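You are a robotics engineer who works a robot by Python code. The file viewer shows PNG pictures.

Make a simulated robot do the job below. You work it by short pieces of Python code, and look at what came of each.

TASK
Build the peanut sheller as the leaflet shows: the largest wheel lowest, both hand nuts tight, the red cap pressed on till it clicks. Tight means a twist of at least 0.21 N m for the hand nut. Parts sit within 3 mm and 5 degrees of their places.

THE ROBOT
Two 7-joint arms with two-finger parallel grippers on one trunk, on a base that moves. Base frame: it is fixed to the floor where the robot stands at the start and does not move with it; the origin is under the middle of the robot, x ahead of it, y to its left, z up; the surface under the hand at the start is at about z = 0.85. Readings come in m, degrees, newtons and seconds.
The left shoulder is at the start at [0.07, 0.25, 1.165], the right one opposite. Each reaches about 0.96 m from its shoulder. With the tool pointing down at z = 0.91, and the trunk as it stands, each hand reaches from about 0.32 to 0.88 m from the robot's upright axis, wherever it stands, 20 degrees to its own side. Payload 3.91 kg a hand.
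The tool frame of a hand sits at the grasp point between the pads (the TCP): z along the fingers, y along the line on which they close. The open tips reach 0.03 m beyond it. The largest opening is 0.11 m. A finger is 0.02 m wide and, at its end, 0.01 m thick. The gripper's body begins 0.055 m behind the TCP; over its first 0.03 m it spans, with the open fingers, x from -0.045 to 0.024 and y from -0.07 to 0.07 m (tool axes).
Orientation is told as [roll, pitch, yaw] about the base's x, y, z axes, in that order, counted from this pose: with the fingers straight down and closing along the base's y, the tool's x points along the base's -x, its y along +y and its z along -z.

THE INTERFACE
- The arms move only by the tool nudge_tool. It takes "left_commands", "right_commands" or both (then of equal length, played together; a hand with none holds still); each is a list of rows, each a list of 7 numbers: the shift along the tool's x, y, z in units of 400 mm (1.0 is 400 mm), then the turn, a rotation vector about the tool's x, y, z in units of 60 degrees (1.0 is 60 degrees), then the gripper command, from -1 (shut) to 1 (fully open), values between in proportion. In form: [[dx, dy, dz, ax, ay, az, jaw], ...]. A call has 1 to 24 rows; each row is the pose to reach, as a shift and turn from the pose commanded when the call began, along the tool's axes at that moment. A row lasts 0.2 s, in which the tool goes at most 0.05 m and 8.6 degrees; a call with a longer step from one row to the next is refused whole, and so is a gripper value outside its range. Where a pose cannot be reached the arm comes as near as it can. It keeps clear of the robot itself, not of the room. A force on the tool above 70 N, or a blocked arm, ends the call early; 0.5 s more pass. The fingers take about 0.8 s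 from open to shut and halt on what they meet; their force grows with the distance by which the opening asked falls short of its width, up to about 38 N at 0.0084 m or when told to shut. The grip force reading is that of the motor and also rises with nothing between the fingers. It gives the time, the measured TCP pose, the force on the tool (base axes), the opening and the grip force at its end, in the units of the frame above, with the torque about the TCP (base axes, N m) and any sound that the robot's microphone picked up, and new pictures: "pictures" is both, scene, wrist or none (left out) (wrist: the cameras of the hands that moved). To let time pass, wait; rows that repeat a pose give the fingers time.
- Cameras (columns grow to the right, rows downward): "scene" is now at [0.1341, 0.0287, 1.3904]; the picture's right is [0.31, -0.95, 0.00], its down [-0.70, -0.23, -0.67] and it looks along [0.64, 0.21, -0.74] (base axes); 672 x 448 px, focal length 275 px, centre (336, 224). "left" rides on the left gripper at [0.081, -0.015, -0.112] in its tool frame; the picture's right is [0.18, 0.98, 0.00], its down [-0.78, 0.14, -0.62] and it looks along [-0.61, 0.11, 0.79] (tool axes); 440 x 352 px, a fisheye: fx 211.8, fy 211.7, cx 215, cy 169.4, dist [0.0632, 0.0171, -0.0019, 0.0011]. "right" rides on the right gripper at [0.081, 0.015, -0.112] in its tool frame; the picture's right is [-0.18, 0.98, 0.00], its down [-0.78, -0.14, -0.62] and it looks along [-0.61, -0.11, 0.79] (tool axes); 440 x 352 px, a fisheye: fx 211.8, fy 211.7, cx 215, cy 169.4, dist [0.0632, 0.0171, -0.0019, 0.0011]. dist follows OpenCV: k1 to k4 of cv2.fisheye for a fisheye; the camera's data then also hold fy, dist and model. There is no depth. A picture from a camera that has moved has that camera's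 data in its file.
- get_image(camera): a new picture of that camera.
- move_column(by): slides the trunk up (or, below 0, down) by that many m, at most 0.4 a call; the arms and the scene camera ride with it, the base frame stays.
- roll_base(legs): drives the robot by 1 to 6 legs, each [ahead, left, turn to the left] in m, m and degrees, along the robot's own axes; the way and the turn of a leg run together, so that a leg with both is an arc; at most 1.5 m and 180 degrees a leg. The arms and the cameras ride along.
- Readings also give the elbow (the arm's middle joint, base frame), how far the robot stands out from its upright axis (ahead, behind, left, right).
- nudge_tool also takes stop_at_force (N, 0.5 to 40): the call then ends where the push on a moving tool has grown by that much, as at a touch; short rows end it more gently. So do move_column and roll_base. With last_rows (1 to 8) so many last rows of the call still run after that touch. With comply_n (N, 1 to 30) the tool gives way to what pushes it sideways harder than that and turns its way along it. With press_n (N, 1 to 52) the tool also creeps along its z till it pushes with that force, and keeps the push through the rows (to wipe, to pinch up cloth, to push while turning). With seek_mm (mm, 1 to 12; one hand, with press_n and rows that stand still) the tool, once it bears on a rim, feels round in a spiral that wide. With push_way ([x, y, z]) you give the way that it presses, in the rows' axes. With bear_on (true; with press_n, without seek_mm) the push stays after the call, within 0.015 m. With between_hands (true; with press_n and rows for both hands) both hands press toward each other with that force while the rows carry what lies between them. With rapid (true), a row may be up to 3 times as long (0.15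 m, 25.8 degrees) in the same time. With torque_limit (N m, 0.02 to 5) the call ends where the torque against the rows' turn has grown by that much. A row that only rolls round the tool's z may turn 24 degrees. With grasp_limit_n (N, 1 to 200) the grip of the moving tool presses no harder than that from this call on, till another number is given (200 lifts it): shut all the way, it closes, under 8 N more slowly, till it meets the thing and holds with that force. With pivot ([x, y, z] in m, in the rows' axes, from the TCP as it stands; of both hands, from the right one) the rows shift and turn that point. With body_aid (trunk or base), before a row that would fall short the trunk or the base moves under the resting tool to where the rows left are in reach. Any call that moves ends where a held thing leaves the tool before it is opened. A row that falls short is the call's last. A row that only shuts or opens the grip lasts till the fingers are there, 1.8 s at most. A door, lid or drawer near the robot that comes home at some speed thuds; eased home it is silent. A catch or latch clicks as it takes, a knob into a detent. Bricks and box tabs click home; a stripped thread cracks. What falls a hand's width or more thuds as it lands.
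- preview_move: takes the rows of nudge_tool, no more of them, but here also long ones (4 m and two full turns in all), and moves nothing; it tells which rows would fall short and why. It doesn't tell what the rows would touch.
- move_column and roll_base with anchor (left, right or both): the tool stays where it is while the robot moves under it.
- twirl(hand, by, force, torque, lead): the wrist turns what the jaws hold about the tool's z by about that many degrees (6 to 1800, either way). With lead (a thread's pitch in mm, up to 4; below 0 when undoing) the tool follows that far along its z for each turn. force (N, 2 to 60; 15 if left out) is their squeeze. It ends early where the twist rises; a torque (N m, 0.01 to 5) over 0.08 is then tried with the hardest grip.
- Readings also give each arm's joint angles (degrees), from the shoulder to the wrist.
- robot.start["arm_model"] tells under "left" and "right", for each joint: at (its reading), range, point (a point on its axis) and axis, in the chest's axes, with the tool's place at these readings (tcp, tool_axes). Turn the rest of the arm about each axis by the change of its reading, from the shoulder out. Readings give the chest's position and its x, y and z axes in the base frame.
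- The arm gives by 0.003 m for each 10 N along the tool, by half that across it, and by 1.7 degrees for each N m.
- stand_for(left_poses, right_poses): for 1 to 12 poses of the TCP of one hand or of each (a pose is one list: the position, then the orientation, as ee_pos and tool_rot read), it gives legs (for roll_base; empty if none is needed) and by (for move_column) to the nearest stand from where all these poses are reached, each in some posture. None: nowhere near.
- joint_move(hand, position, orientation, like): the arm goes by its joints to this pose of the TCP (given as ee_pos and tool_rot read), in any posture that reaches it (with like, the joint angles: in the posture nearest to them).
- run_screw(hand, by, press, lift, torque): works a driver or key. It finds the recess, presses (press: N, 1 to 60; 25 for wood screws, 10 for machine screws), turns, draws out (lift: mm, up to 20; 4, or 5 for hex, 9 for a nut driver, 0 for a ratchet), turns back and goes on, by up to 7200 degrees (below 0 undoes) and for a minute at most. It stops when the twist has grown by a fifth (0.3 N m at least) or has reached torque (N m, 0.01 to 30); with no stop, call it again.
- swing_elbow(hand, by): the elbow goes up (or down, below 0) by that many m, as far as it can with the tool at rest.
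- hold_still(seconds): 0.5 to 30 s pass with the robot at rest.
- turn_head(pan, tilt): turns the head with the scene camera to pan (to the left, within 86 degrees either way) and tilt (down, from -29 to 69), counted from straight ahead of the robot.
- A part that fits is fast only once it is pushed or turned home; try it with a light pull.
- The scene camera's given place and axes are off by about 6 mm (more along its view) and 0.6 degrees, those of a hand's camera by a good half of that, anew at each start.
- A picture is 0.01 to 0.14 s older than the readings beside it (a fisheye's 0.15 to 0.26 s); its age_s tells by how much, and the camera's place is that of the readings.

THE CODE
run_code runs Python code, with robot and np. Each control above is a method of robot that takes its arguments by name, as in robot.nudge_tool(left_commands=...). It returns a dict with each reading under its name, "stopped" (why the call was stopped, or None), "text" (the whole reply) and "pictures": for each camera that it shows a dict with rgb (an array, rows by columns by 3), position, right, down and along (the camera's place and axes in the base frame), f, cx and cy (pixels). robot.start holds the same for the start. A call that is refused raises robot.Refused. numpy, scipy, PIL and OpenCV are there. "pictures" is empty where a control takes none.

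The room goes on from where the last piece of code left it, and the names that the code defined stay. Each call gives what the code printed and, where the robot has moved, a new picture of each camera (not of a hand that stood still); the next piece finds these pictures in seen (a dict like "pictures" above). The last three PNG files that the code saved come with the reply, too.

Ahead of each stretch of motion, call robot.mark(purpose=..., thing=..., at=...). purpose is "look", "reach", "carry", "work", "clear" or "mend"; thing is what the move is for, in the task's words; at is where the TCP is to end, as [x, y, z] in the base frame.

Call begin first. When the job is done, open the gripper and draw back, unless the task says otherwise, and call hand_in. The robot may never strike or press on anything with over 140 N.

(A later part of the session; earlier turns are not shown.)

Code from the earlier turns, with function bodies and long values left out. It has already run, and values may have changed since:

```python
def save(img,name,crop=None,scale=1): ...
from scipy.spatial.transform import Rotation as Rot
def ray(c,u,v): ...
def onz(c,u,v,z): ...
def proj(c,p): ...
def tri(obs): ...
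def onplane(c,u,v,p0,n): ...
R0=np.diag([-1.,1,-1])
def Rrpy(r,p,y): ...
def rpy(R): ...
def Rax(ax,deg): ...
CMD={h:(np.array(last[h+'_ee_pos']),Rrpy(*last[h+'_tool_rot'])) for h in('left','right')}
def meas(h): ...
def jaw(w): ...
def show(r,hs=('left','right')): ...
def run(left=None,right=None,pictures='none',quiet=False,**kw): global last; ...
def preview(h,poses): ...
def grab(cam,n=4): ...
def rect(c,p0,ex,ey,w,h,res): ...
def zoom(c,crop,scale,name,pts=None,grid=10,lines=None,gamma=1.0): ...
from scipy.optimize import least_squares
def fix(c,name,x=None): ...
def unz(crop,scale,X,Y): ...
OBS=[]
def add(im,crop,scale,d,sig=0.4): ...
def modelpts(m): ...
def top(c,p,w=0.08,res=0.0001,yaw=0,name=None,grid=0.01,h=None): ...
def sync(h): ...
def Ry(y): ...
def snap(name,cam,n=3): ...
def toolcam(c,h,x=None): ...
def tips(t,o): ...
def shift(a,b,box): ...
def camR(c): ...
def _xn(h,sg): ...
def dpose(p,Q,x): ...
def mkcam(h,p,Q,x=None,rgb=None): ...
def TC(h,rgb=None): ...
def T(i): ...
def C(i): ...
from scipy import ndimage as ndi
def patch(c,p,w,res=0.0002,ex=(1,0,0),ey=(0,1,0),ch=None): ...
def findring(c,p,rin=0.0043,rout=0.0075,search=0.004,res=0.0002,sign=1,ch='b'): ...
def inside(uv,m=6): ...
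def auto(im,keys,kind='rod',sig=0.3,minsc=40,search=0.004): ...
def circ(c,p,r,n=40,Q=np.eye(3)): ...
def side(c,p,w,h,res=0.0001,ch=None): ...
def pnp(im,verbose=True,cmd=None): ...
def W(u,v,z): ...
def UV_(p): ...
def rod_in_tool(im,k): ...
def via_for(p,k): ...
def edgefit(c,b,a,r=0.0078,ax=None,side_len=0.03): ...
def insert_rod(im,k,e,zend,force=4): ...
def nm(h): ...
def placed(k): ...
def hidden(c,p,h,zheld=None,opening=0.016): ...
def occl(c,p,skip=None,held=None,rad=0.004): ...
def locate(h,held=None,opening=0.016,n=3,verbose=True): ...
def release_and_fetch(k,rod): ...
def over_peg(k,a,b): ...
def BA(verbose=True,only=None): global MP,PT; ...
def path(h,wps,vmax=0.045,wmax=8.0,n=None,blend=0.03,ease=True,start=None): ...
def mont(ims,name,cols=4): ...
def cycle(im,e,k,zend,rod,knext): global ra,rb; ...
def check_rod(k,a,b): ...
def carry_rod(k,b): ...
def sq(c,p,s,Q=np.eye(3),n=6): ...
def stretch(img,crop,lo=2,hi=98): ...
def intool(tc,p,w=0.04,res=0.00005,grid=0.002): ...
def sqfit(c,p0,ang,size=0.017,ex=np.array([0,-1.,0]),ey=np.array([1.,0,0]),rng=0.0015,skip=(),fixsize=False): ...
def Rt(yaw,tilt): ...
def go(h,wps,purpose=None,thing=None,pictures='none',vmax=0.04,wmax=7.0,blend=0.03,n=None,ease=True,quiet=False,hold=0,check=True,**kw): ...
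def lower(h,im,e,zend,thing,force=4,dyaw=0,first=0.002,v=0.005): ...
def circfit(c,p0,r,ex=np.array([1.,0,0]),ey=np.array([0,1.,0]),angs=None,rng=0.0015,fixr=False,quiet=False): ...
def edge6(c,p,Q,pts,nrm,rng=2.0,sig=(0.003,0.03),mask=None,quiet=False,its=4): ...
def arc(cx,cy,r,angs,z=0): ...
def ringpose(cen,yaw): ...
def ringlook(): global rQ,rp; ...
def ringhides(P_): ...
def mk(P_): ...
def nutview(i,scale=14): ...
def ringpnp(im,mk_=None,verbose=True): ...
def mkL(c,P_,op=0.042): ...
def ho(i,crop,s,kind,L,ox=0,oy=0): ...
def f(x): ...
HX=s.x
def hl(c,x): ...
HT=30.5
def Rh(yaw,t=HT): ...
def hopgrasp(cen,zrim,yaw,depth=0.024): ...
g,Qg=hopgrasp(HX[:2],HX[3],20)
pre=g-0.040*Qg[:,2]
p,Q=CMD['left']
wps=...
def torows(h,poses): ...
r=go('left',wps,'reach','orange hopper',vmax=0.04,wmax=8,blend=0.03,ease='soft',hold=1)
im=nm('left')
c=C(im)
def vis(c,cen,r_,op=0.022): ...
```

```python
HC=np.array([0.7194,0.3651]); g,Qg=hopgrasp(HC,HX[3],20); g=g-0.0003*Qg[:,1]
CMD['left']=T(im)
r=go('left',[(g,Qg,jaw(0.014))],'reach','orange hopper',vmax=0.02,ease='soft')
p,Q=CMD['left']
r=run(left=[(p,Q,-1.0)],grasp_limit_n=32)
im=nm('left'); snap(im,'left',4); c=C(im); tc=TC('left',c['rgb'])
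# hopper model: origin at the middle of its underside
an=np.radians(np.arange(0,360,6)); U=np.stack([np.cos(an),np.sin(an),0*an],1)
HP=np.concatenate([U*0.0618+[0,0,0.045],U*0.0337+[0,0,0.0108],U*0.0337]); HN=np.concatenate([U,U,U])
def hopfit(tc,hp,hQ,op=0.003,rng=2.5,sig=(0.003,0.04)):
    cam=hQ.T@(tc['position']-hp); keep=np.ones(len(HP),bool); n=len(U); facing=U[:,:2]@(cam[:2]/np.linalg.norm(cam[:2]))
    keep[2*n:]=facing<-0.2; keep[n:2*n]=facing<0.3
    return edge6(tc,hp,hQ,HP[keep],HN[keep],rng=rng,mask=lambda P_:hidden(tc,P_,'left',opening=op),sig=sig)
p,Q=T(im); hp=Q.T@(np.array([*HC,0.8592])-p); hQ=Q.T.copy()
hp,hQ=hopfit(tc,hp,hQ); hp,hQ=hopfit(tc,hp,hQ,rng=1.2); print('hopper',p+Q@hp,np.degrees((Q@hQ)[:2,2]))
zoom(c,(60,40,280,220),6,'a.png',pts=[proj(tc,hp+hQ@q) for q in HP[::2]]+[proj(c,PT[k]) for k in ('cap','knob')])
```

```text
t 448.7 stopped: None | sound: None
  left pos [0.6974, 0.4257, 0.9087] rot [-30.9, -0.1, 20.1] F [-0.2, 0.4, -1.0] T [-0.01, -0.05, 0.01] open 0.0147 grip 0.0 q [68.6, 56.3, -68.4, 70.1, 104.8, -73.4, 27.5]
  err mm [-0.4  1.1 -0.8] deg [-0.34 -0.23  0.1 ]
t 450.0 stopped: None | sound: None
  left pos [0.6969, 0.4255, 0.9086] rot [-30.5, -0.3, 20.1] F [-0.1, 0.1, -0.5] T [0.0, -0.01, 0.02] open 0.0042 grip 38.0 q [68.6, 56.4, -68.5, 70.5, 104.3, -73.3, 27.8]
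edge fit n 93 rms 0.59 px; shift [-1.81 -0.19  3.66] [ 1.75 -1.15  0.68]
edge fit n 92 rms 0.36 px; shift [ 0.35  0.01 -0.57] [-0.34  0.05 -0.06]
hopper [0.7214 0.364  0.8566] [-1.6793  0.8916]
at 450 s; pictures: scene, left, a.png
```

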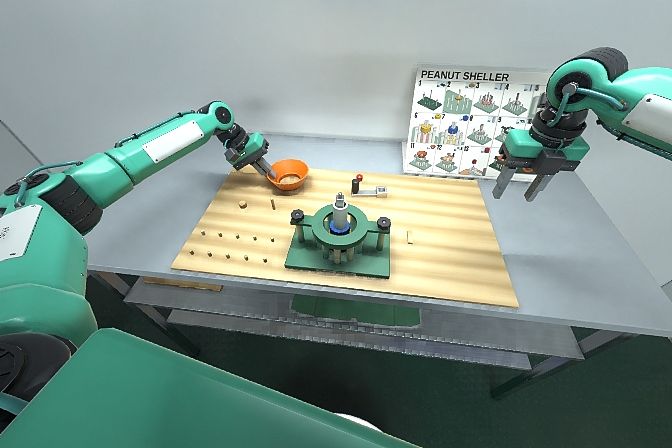

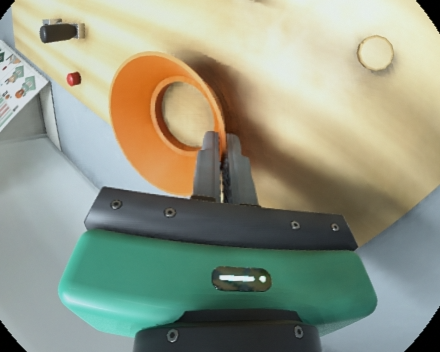

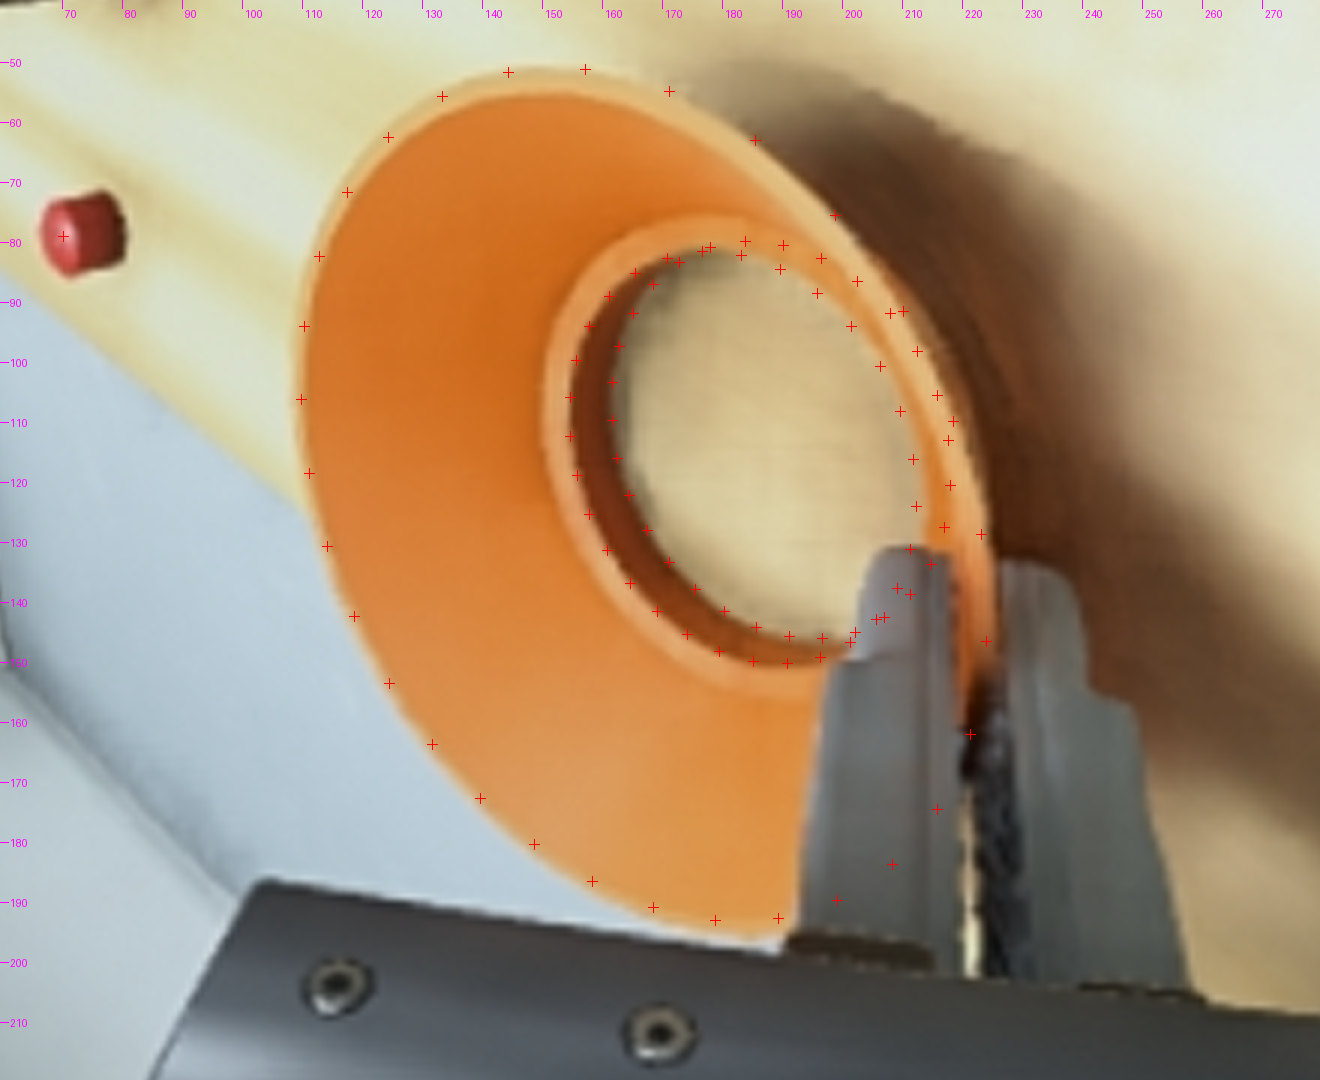

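```python
add(im,(60,40,280,220),6,{'cap':(62,236)},0.5); OBS.append((im,'knob',44.0,33.6,1.0)); pnp(im); c=C(im); p,Q=T(im)
def hopedges(tc,hp,hQ,M,op=0.003,rng=0.0018):
    a=ndi.gaussian_filter(tc['rgb'].astype(np.float32),(0.4,0.4,0)); G=np.log(a[...,1]+15); S=np.log(a[...,2]+15)-np.log(a[...,0]+15)
    cam=hQ.T@(tc['position']-hp); cd=cam[:2]/np.linalg.norm(cam[:2]); out=[]
    for k,(r_,z),img,sg,fmax in (('ri',M['ri'],G,1,0.55),('ro',M['ro'],S,1,0.5),('lo',M['lo'],G,-1,0.2),('ht',M['ht'],G,1,-0.3),('hb',M['hb'],G,-1,-0.3)):
        for u in U:
            if u[:2]@cd>fmax: continue
            P0=hp+hQ@(u*r_+[0,0,z])
            if hidden(tc,P0,'left',opening=op) or not inside(proj(tc,P0),3): continue
            ds=np.arange(-rng,rng+1e-6,0.00005); uv=proj(tc,P0+ds[:,None]*(hQ@u)); pr=ndi.map_coordinates(img,uv.T[::-1],order=3); gr=sg*np.gradient(ndi.gaussian_filter1d(pr,4,mode='nearest')); j=gr.argmax()
            if 2<j<len(ds)-3: out.append((k,u,uv[j]))
    return out
def hopres(tc,hp,hQ,M,E):
    out=[]
    for k,u,uv in E:
        r_,z=M[k]; P0=hp+hQ@(u*r_+[0,0,z]); q=proj(tc,np.array([P0,P0+1e-4*hQ@np.cross([0,0,1],u)])); t=q[1]-q[0]; t/=np.linalg.norm(t); out.append((uv-q[0])@[t[1],-t[0]])
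    return np.array(out)
HM={'ri':(0.0592,0.045),'ro':(0.0619,0.045),'lo':(0.0388,0.0108),'ht':(0.0337,0.0108),'hb':(0.0337,0.0)}
c92=C('L92'); c93=c
def mm(x): return {'ri':(x[0],x[5]),'ro':(x[1],x[5]),'lo':(x[2],x[6]),'ht':(x[3],x[4]),'hb':(x[3],0.0)}
x=np.array([0.0592,0.0619,0.0388,0.0337,0.0108,0.045,0.0108,*HC,*HC]); x0=x.copy()
for it in range(3):
    M=mm(x); E1=hopedges(c92,np.array([x[7],x[8],0.8592]),np.eye(3),M,op=0.022) if False else None
    t92=TC('left',c92['rgb']); p2,Q2=T('L92')
    P2=lambda x:(Q2.T@(np.array([x[7],x[8],0.8592])-p2),Q2.T); P3=lambda x:(Q.T@(np.array([x[9],x[10],0.8592])-p),Q.T)
    E1=hopedges(t92,*P2(x),M,op=0.022); E2=hopedges(tc,*P3(x),M)
    s=least_squares(lambda x:np.concatenate([hopres(t92,*P2(x),mm(x),E1)/0.3,hopres(tc,*P3(x),mm(x),E2)/0.3,(x-x0)[:7]/0.001]),x,loss='soft_l1',x_scale=0.001); x=s.x
    print(np.round(x*1e3,2),len(E1),len(E2),0.3*np.sqrt(np.mean(s.fun**2)))
HM=mm(x); hp,hQ=P3(x); print('in tool',hp)
def hopfit(tc,hp,hQ,op=0.003,sig=(0.002,0.02)):
    x=np.zeros(6)
    for it in range(3):
        E=hopedges(tc,*dpose(hp,hQ,x),HM,op=op); s=least_squares(lambda x:np.concatenate([hopres(tc,*dpose(hp,hQ,x),HM,E)/0.3,x/np.repeat(sig,3)]),x,loss='soft_l1',x_scale=0.001); x=s.x
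    print('hopper fit n',len(E),'rms %.2f'%(0.3*np.sqrt(np.mean(s.fun[:-6]**2))),np.round(x[:3]*1e3,2),np.round(np.degrees(x[3:]),2)); return dpose(hp,hQ,x)
a=hopfit(tc,hp,hQ); print(p+Q@a[0],np.degrees((Q@a[1])[:2,2])); HOP0=(hp.copy(),hQ.copy()); HOP0f=a
zoom(c,(90,40,250,210),7,'a.png',lines=[circ(tc,hp+hQ@[0,0,z],r_,n=100,Q=hQ) for r_,z in HM.values()],pts=[e[2] for e in E2])
```

```text
L93 n 2 rms 1.31 dev [-0.1 -0.1  0.2] [-0.04  0.03  0.01] {'knob': [-1.7, 0.6]} pose [0.6968 0.4254 0.9088] [-30.53  -0.26  20.11]
[ 59.03  61.21  39.17  34.09   9.72  45.34  11.3  719.35 365.24 719.91 364.85] 126 130 0.3368558568983097
[ 58.89  59.76  39.2   34.19   9.69  45.9   11.56 719.31 365.42 719.95 364.98] 125 130 0.4775331954481785
[ 58.71  58.61  39.26  34.26   9.67  46.36  11.56 719.33 365.54 719.91 365.04] 125 129 0.3003484222901266
in tool [-0.0007 -0.0305  0.0756]
hopper fit n 128 rms 0.27 [ 0.44  0.59 -0.28] [ 1.6  -0.46  0.24]
[0.7193 0.3655 0.8591] [-1.0362  1.3291]
at 450 s; pictures: a.png
```

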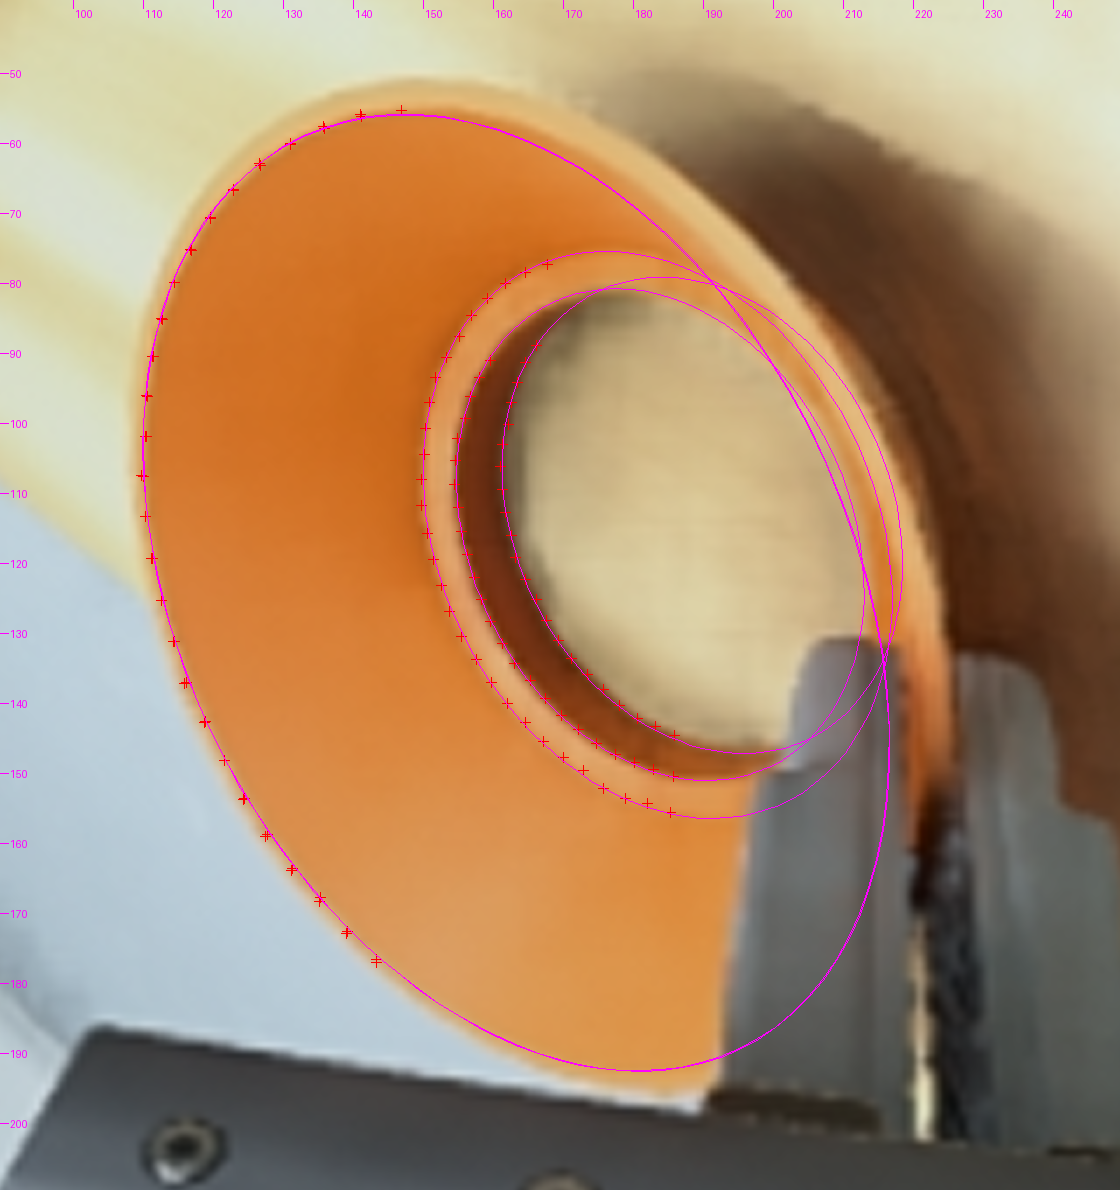

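```python
def hopedges(tc,hp,hQ,M,op=0.003,rng=0.0016):
    a=ndi.gaussian_filter(tc['rgb'].astype(np.float32),(0.4,0.4,0)); G=np.log(a[...,1]+15); S=np.log(a[...,2]+15)-np.log(a[...,0]+15)
    cam=hQ.T@(tc['position']-hp); cd=cam[:2]/np.linalg.norm(cam[:2]); out=[]
    for k,img,sg,f0,f1 in (('ri',G,1,-1,0.9),('ro',G,-1,0.86,1),('lo',G,-1,-1,0.6),('ht',G,1,-1,-0.3),('ht',S,-1,0.35,1),('hb',G,-1,-1,-0.3)):
        r_,z=M[k]
        for u in U:
            if not f0<=u[:2]@cd<=f1: continue
            P0=hp+hQ@(u*r_+[0,0,z]); uv0=proj(tc,P0)
            if (hidden(tc,P0,'left',opening=op) and not(uv0[0]<186 and uv0[1]<195)) or not inside(uv0,3): continue
            if k=='ri' and u[:2]@cd>0.5 and uv0[1]>100: continue
            ds=np.arange(-rng,rng+1e-6,0.00005); uv=proj(tc,P0+ds[:,None]*(hQ@u)); pr=ndi.map_coordinates(img,uv.T[::-1],order=3); gr=sg*np.gradient(ndi.gaussian_filter1d(pr,4,mode='nearest')); j=gr.argmax()
            if 2<j<len(ds)-3: out.append((k,u,uv[j]))
    return out
x=np.array([0.0592,0.0619,0.0388,0.0337,0.0108,0.045,0.0108,*HC,*HC]); x0=x.copy()
for it in range(3):
    M=mm(x); E1=hopedges(t92,*P2(x),M,op=0.022); E2=hopedges(tc,*P3(x),M)
    s=least_squares(lambda x:np.concatenate([hopres(t92,*P2(x),mm(x),E1)/0.3,hopres(tc,*P3(x),mm(x),E2)/0.3,(x-x0)[:7]/0.001]),x,loss='soft_l1',x_scale=0.001); x=s.x
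    print(np.round(x*1e3,2),len(E1),len(E2),0.3*np.sqrt(np.mean(s.fun**2)))
HM=mm(x); hp,hQ=P3(x); print('in tool',hp)
a=hopfit(t92,*P2(x),op=0.022); print('before grip',p2+Q2@a[0],np.degrees((Q2@a[1])[:2,2]))
a=hopfit(tc,hp,hQ); print('gripped',p+Q@a[0],np.degrees((Q@a[1])[:2,2]),a[0]); HOP0=(hp.copy(),hQ.copy()); HOP0f=a
zoom(c,(90,40,250,210),7,'a.png',lines=[circ(tc,a[0]+a[1]@[0,0,z],r_,n=100,Q=a[1]) for r_,z in HM.values()],pts=[e[2] for e in E2])
```

```text
[ 59.09  63.04  39.15  34.15   9.76  45.55  11.37 719.63 365.14 719.59 365.15] 146 142 0.3474876101884526
[ 59.11  63.14  39.14  34.19   9.71  45.8   11.64 719.62 365.21 719.57 365.17] 144 142 0.4428861093005506
[ 59.12  63.17  39.15  34.2    9.7   45.85  11.63 719.62 365.21 719.58 365.17] 144 142 0.4556729498781535
in tool [-0.0004 -0.0303  0.0754]
hopper fit n 144 rms 0.25 [-0.41 -0.25  1.66] [-0.17 -0.08  0.17]
before grip [0.7204 0.3644 0.8579] [-0.0889 -0.2068]
hopper fit n 143 rms 0.34 [-0.01  0.18 -0.17] [1.29 0.01 0.17]
gripped [0.7195 0.3654 0.8592] [-0.5121  1.1891] [-0.0004 -0.0301  0.0753]
at 450 s; pictures: a.png
```

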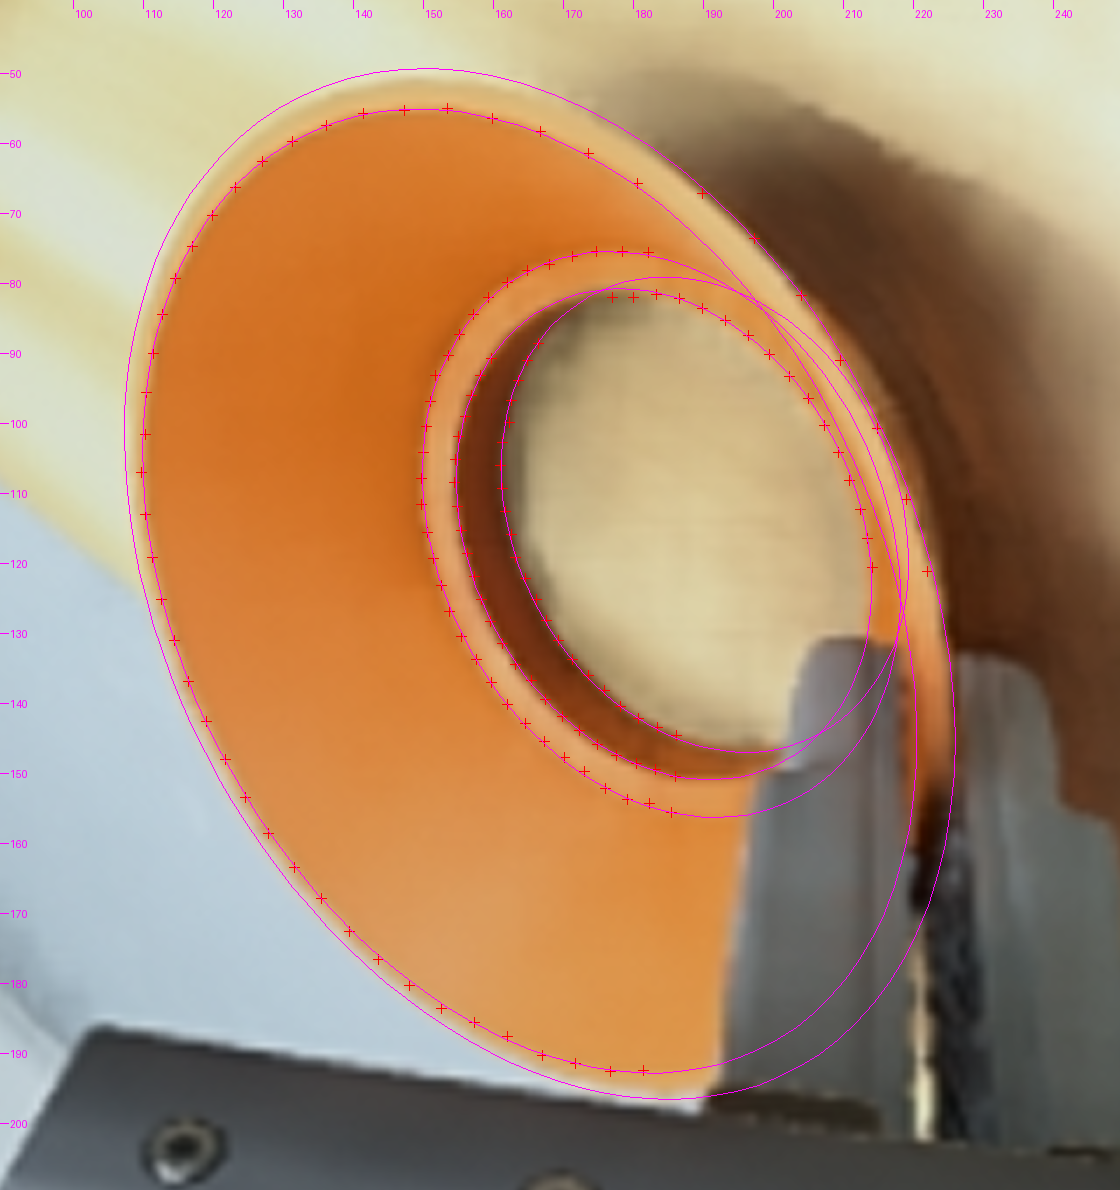

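```python
hp,hQ=HOP0f; CMD['left']=T(im); p,Q=CMD['left']; Qp=Rh(20,29.6); RC=np.array([0.5265,0.1451])
tcp=lambda B,Q:np.array(B)-Q@hp
wps=[(tcp([0.716,0.361,0.94],Qp),Qp,None),(tcp([0.625,0.257,1.058],Qp),Qp,None),(tcp([*RC,1.062],Qp),Qp,None),(tcp([*RC,0.958],Qp),Qp,None)]
r=go('left',wps,'carry','orange hopper',vmax=0.035,blend=0.02,ease='soft',hold=1)
print(r['left_elbow'])
im=nm('left'); snap(im,'left',4); c=C(im); tc=TC('left',c['rgb']); print(im,T(im))
a=hopfit(tc,hp,hQ); p,Q=T(im); print('hopper',p+Q@a[0],np.degrees((Q@a[1])[:2,2]),a[0])
zoom(c,(40,0,340,220),5,'a.png',lines=[circ(tc,a[0]+a[1]@[0,0,z],r_,n=100,Q=a[1]) for r_,z in (HM['ri'],HM['ht'])],pts=[proj(c,PT[k]) for k in ('cFL','stL','cNL','cNR','cFR','pin','stR','cap','knob','crank')])
cs=snap('Sh1','scene',4); zoom(cs,(270,165,410,290),8,'b.png')
```

```text
t 454.6 stopped: None | sound: None
  left pos [0.5059, 0.2037, 1.0082] rot [-29.8, 0.1, 20.2] F [0.8, -0.5, -0.7] T [0.04, -0.01, -0.02] open 0.0041 grip 37.9 q [74.5, 62.7, -70.3, 123.4, 92.8, -69.4, 78.9]
  err mm [ 1.5 -0.8 -0.4] deg [-0.22  0.03  0.2 ]
[0.2641, 0.599, 1.1204]
L94 (array([0.5059, 0.2037, 1.0082]), array([[-0.9385, -0.3005,  0.1702],
       [-0.3453,  0.8141, -0.4669],
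       [ 0.0017, -0.497 , -0.8678]]))
hopper fit n 126 rms 0.51 [-0.55 -0.38  1.07] [-0.12 -0.22  0.27]
hopper [0.529  0.1436 0.9571] [-0.185   0.4034] [-0.001  -0.0305  0.0763]
at 455 s; pictures: scene, left, a.png, b.png
```

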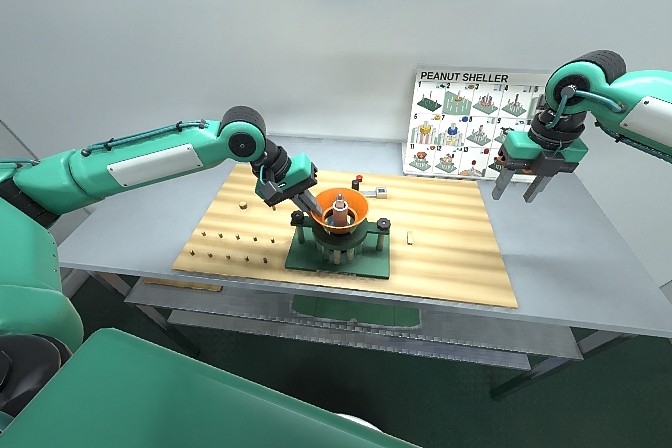

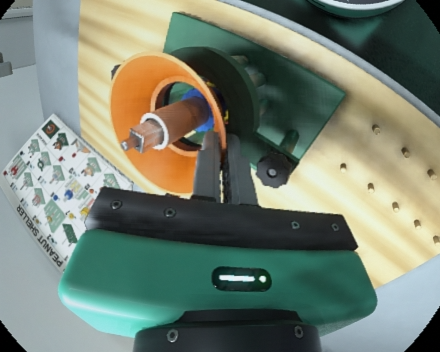

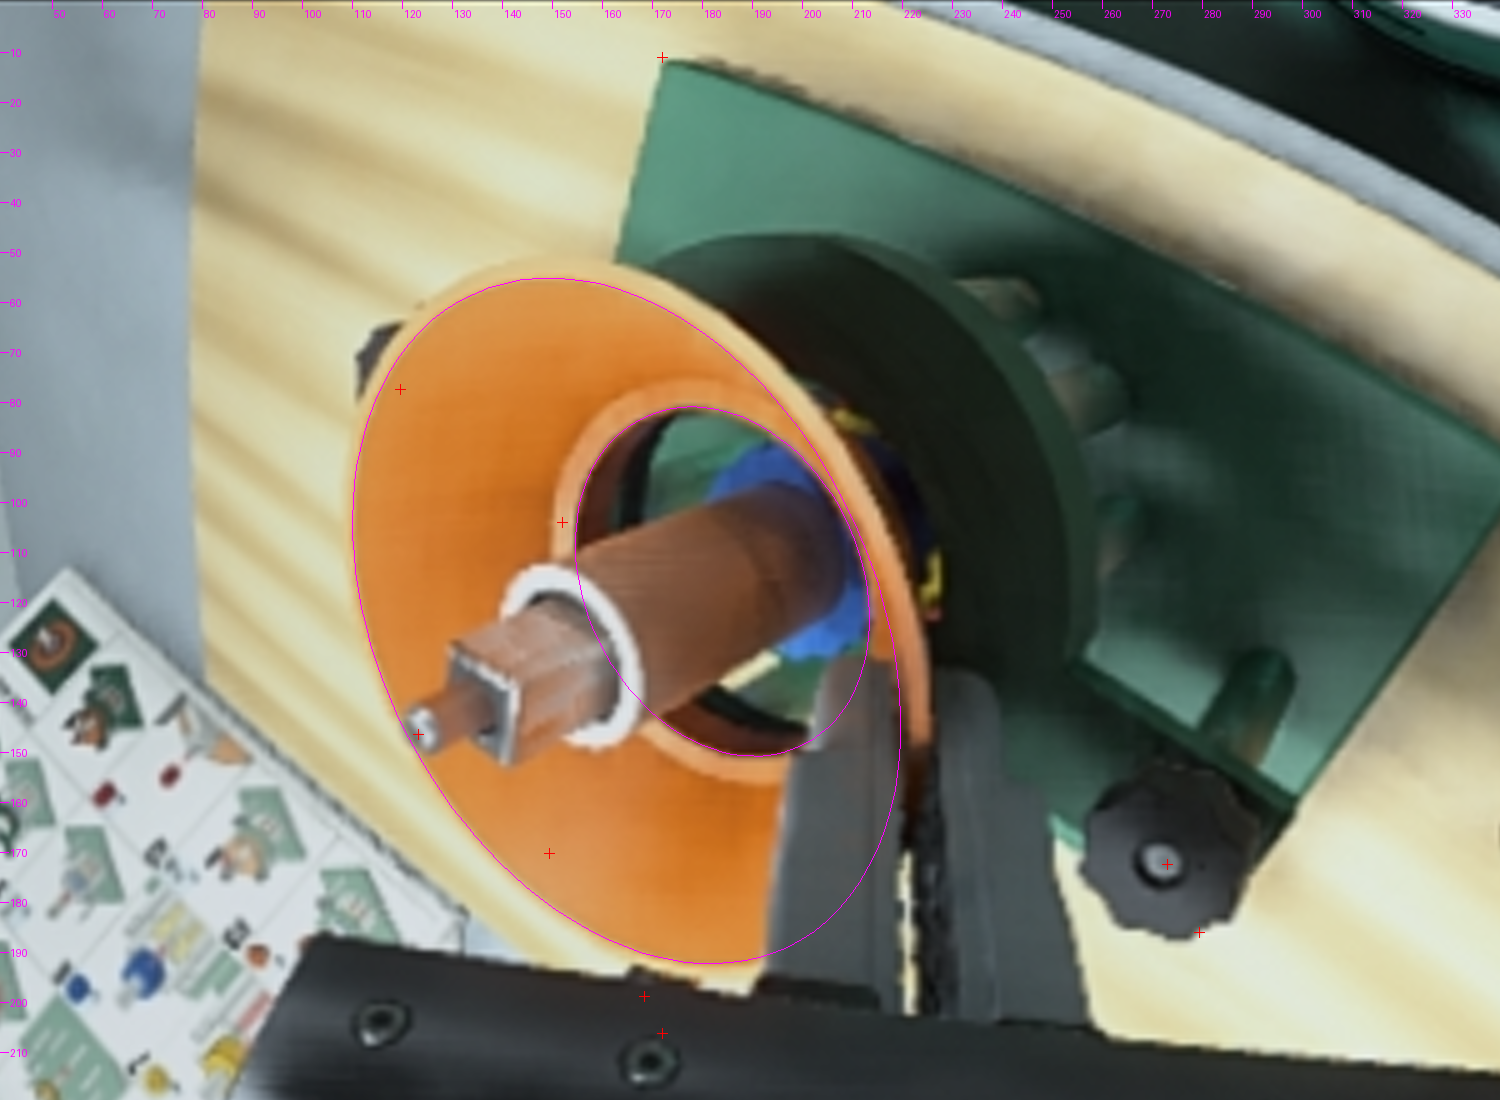

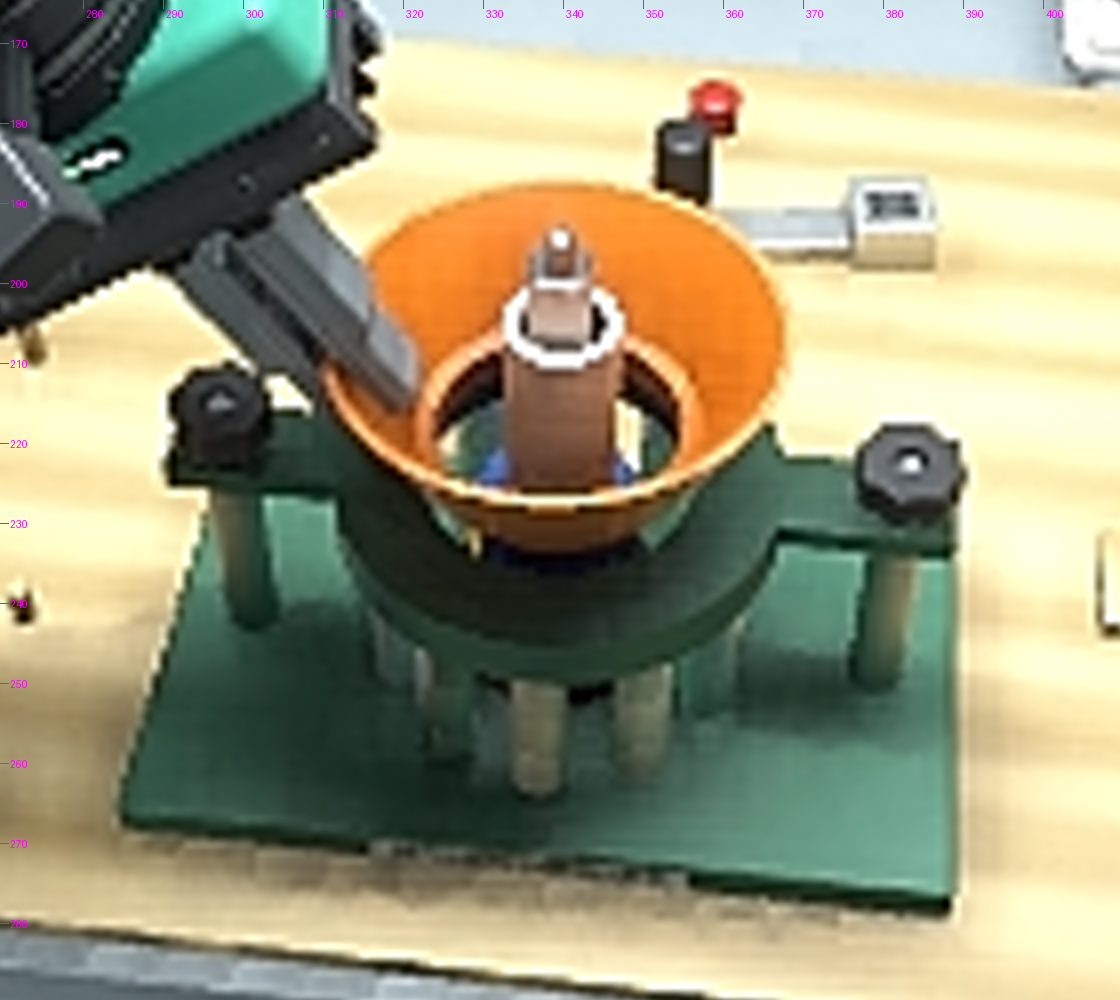

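```python
add(im,(40,0,340,220),5,{'cNR':(664,59),'stL':(1162,860),'pin':(419,730)},0.4)
mont([zoom(c,(325,75,365,115),12,None,pts=[proj(c,PT['cNL'])]),zoom(c,(105,125,155,165),12,None,pts=[proj(c,PT['pin'])]),zoom(c,(252,152,292,192),12,None,pts=[proj(c,PT['stL'])])],'a.png')
pnp(im); p,Q=T(im); B=p+Q@hp; print('hopper',B,np.degrees((Q@hQ)[:2,2]),'off',(B[:2]-RC)*1e3)
c=C(im)
g=dict(c); g['rgb']=(255*(c['rgb']/255.)**0.55).astype(np.uint8)
zoom(g,(140,40,270,170),9,'b.png',lines=[circ(c,np.array([*RC,0.9512]),0.038,n=100),circ(c,np.array([*RC,0.9512]),0.063,n=100),circ(c,np.array([*RC,0.9442]),0.038,n=100)])
```

```text
L94 n 3 rms 0.37 dev [-0.3  0.7  0.6] [-0.02  0.01  0.  ] {} pose [0.5056 0.2044 1.0088] [-29.81   0.11  20.2 ]
hopper [0.5279 0.1449 0.9585] [0.0804 0.6431] off [ 1.3725 -0.1771]
at 455 s; pictures: a.png, b.png
```

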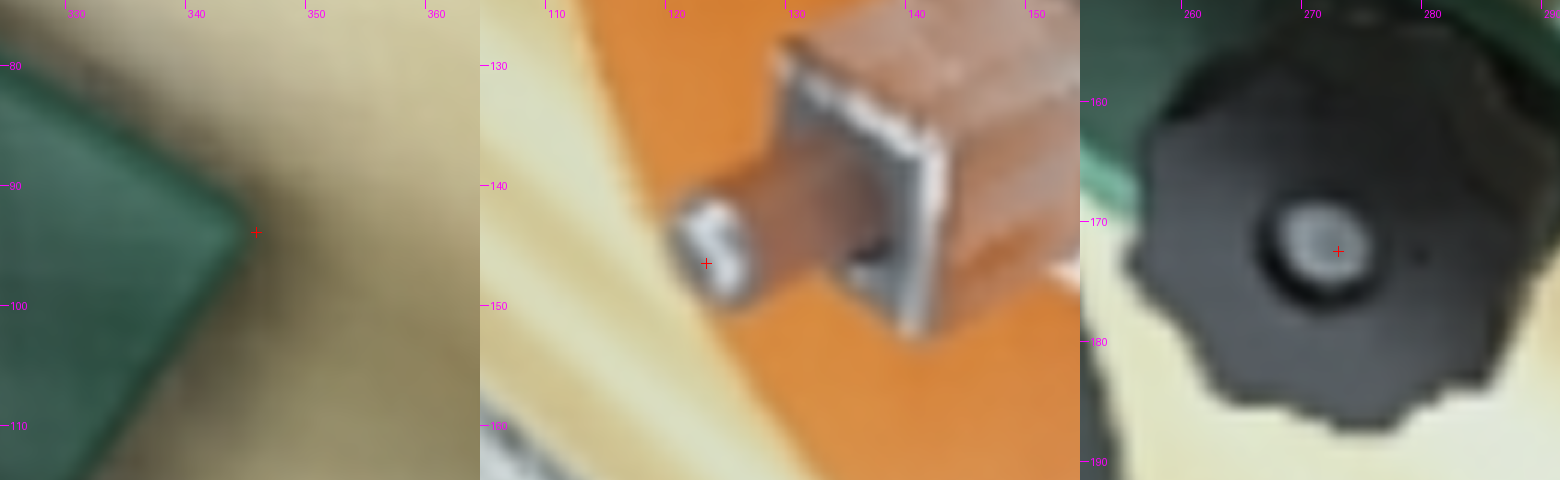

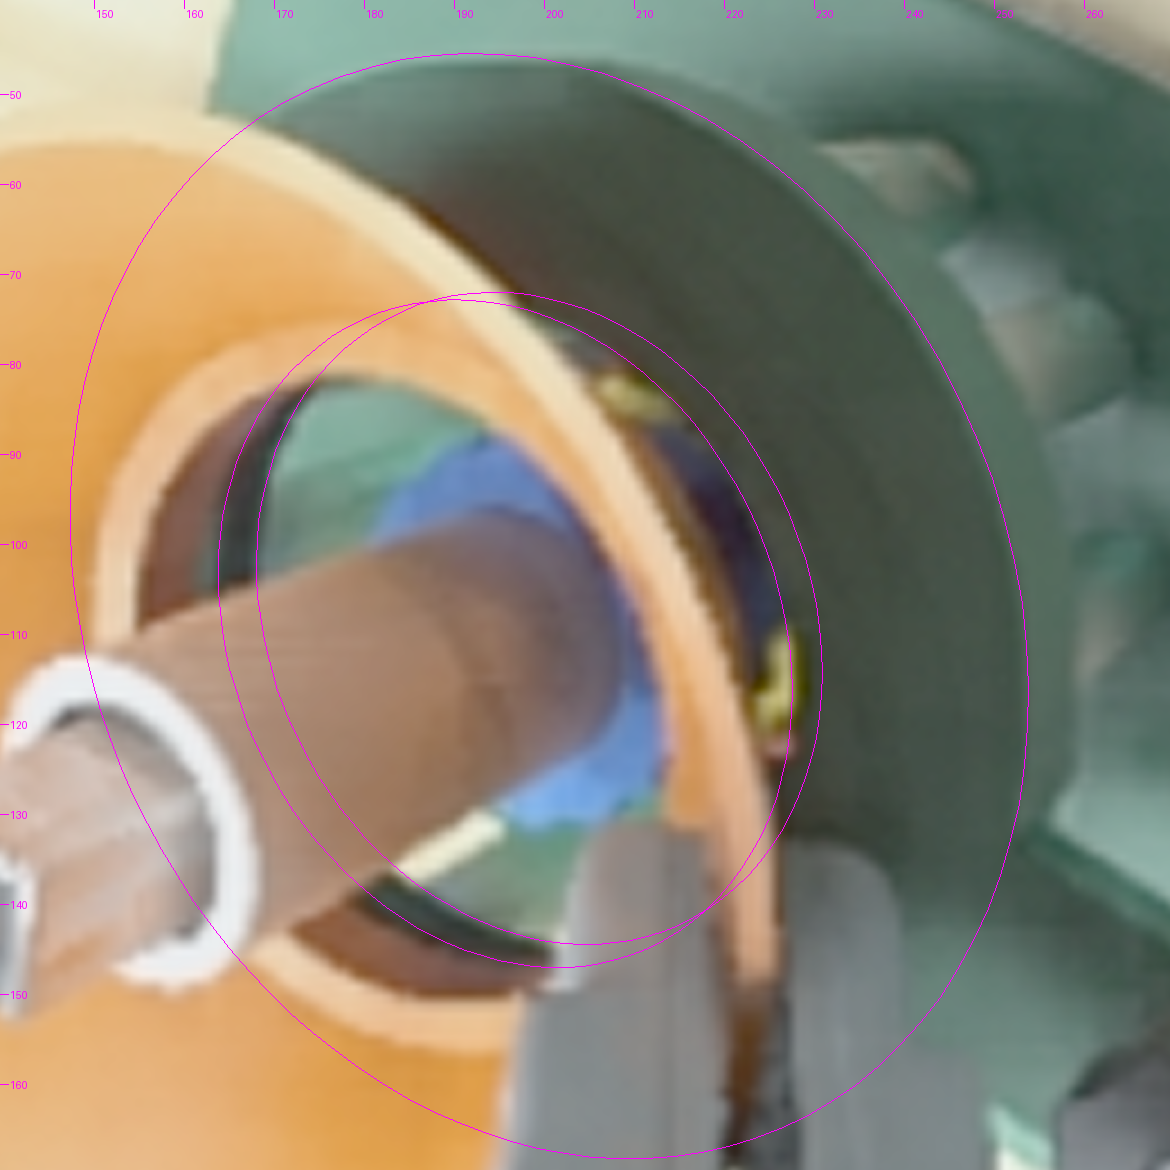

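```python
r=lower('left',im,[0.0008,-0.0001,0],0.990,'orange hopper',force=5,v=0.003)
im=nm('left'); snap(im,'left',4); c=C(im); tc=TC('left',c['rgb']); print(im,T(im))
p,Q=T(im); print('hopper',p+Q@hp)
zoom(c,(90,0,370,220),5,'a.png',lines=[circ(tc,hp+hQ@[0,0,z],r_,n=100,Q=hQ) for r_,z in (HM['ri'],HM['ht'])],pts=[proj(c,PT[k]) for k in ('stL','cNL','cNR','pin')],gamma=0.7)
cs=snap('Sh2','scene',4); zoom(cs,(270,165,410,290),8,'b.png',gamma=0.8)
```

```text
t 456.9 stopped: stopped in row 8 (left hand): the force on the tool changed by as much as was asked; the commanded pose now lies on the row's line, as far along as the tool got | sound: None
  left pos [0.5052, 0.205, 0.994] rot [-29.8, 0.1, 20.2] F [0.2, -0.5, 0.2] T [0.02, -0.01, 0.0] open 0.0041 grip 38.3 q [75.0, 63.2, -72.7, 123.5, 92.1, -67.5, 78.4]
L95 (array([0.5052, 0.205 , 0.994 ]), array([[-0.9385, -0.3005,  0.1702],
       [-0.3453,  0.8141, -0.4669],
       [ 0.0017, -0.497 , -0.8678]]))
hopper [0.5275 0.1455 0.9436]
at 457 s; pictures: scene, left, a.png, b.png
```

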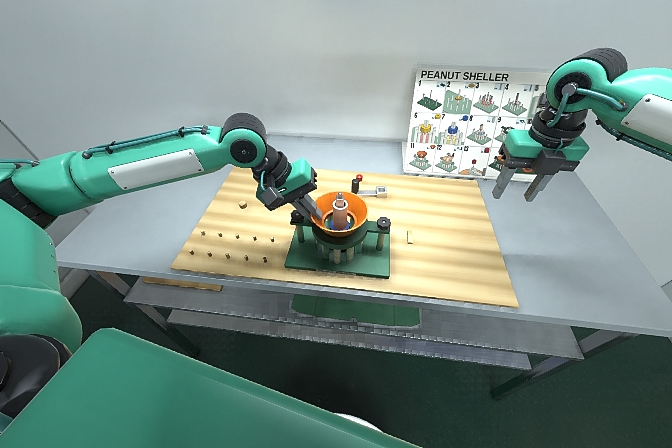

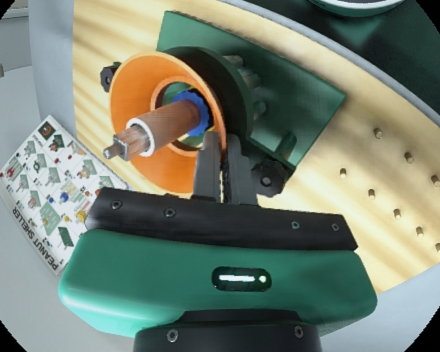

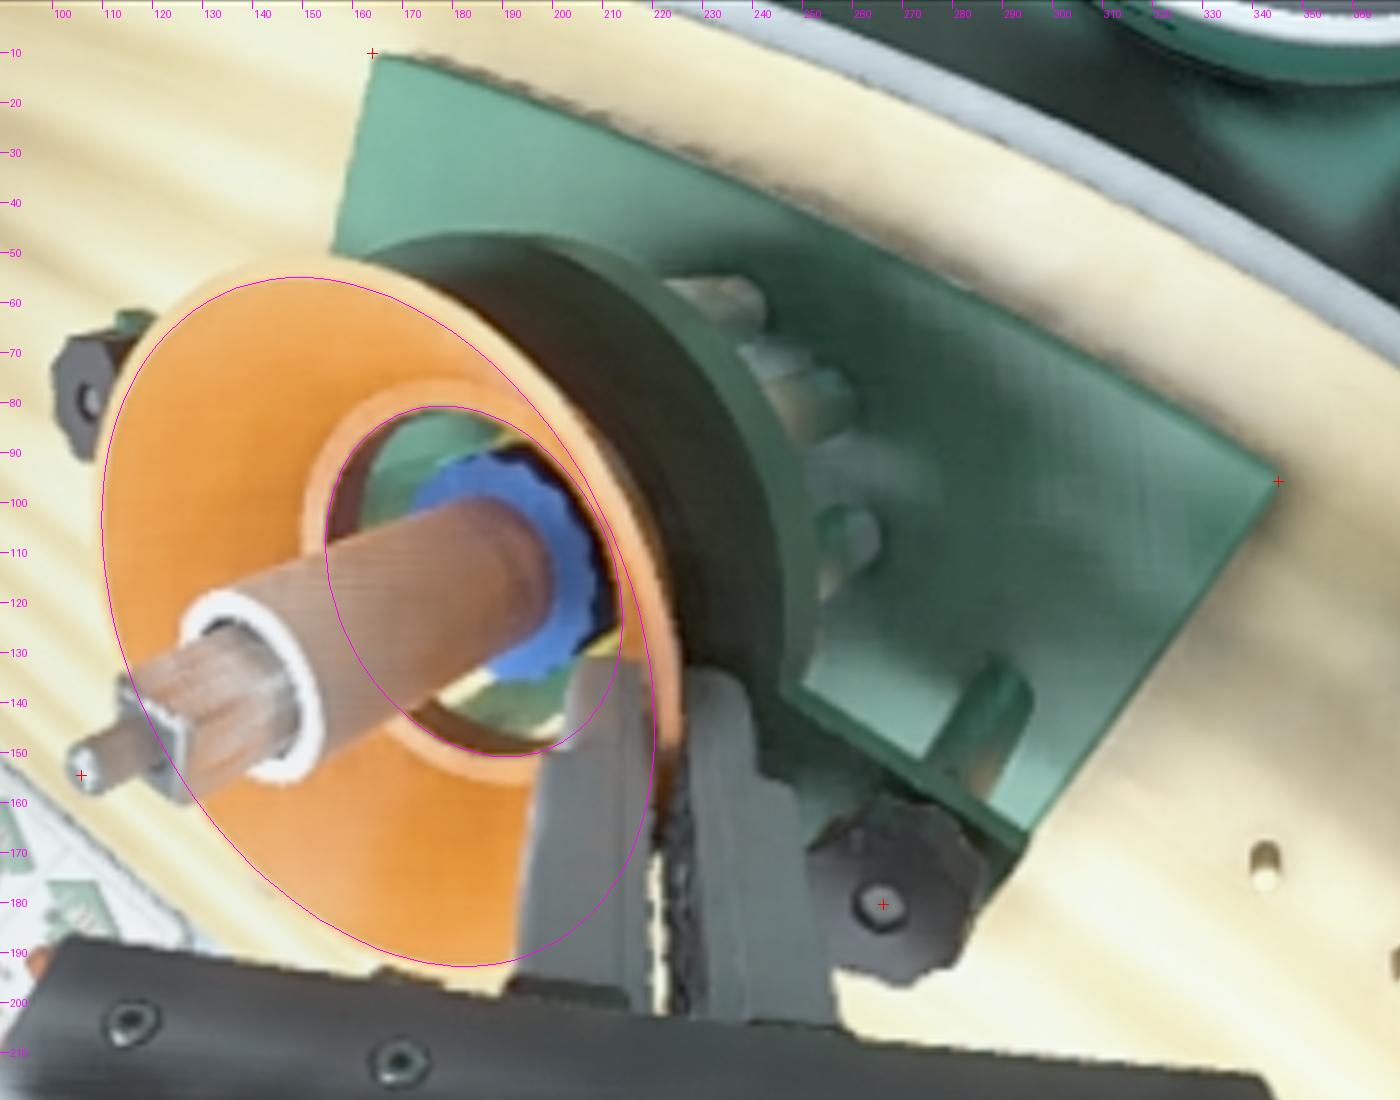

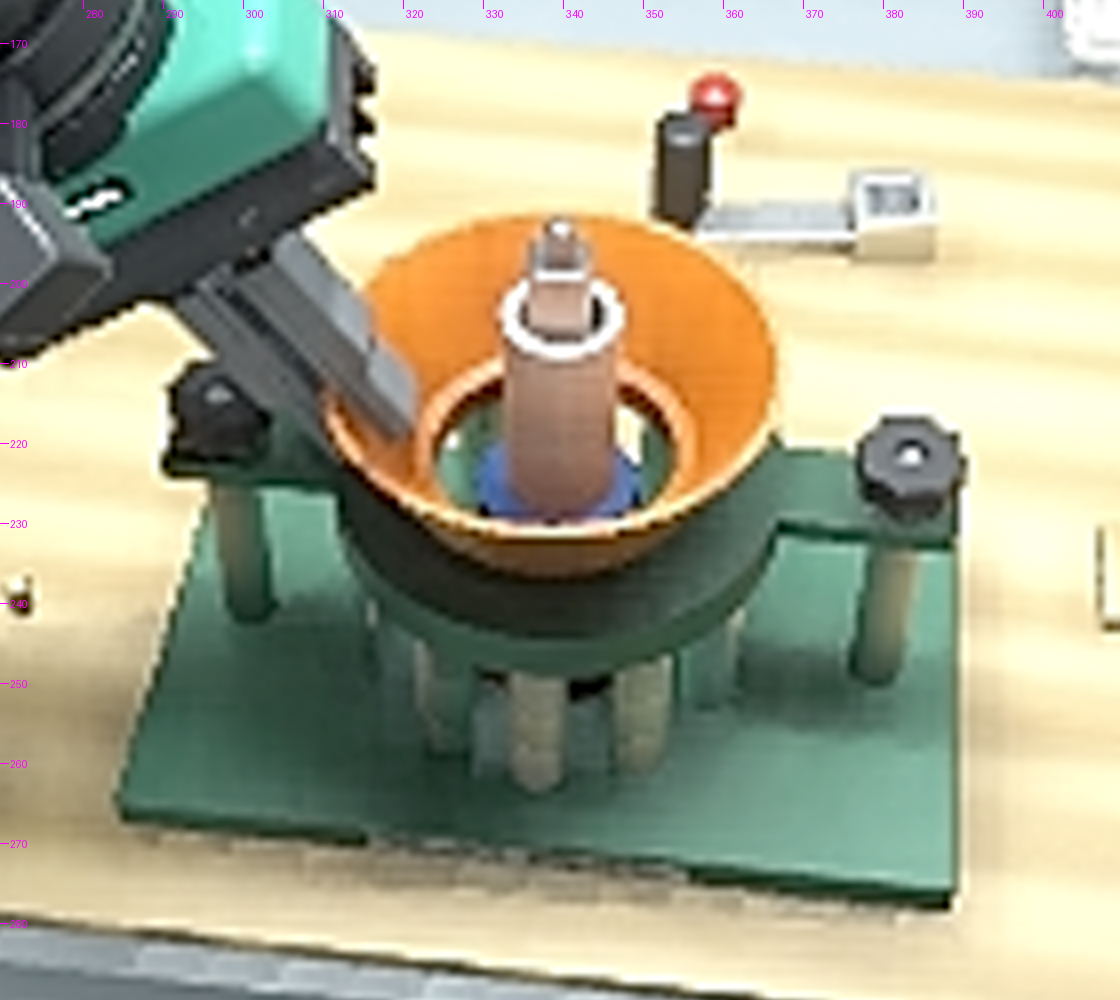

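```python
add(im,(90,0,370,220),5,{'cNR':(373,53),'stL':(882,903),'pin':(82,770),'cNL':(1279,481)},0.4); pnp(im)
CMD['left']=T(im); p,Q=CMD['left']
robot.mark(purpose='clear',thing='orange hopper',at=[0.50,0.37,1.10])
r=run(left=[(p,Q,jaw(0.016))]*2)
r=go('left',[(p-0.05*Q[:,2],None,jaw(0.02)),(np.array([0.50,0.37,1.10]),Rh(14,27),jaw(0.032))],'clear','orange hopper',vmax=0.035,blend=0.02,ease='soft',hold=1)
im=nm('left'); snap(im,'left',4); c=C(im); print(im,T(im))
H0=np.array([*RC,0.9436])
zoom(c,(60,0,260,150),7,'a.png',lines=[circ(c,H0+[0,0,z],r_,n=100) for r_,z in (HM['ri'],HM['ht'])],pts=[proj(c,PT[k]) for k in ('stL','stR','cNL','cNR','cFL','cFR','pin')],gamma=0.8)
cs=snap('Sh3','scene',4); zoom(cs,(270,165,410,290),8,'b.png',gamma=0.8)
```

```text
L95 n 4 rms 0.28 dev [0.  0.3 0.4] [-0.05  0.01  0.04] {} pose [0.5052 0.2053 0.9944] [-29.85   0.13  20.24]
t 457.6 stopped: None | sound: None
  left pos [0.5052, 0.2052, 0.994] rot [-29.8, 0.1, 20.2] F [0.0, -0.3, -0.1] T [0.03, 0.0, -0.01] open 0.0163 grip 0.1 q [75.0, 63.2, -72.7, 123.5, 92.2, -67.5, 78.4]
t 460.5 stopped: None | sound: None
  left pos [0.4999, 0.3691, 1.1012] rot [-27.1, 0.1, 14.1] F [0.1, -0.5, 0.0] T [0.02, 0.0, -0.01] open 0.0313 grip 0.3 q [80.5, 77.5, -62.2, 112.0, 112.6, -86.9, 51.1]
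  err mm [-0.1 -0.9  1.2] deg [-0.12  0.07  0.1 ]
L96 (array([0.4999, 0.3691, 1.1012]), array([[-0.9699, -0.2176,  0.1095],
       [-0.2436,  0.8632, -0.4422],
       [ 0.0017, -0.4555, -0.8902]]))
at 461 s; pictures: scene, left, a.png, b.png
```

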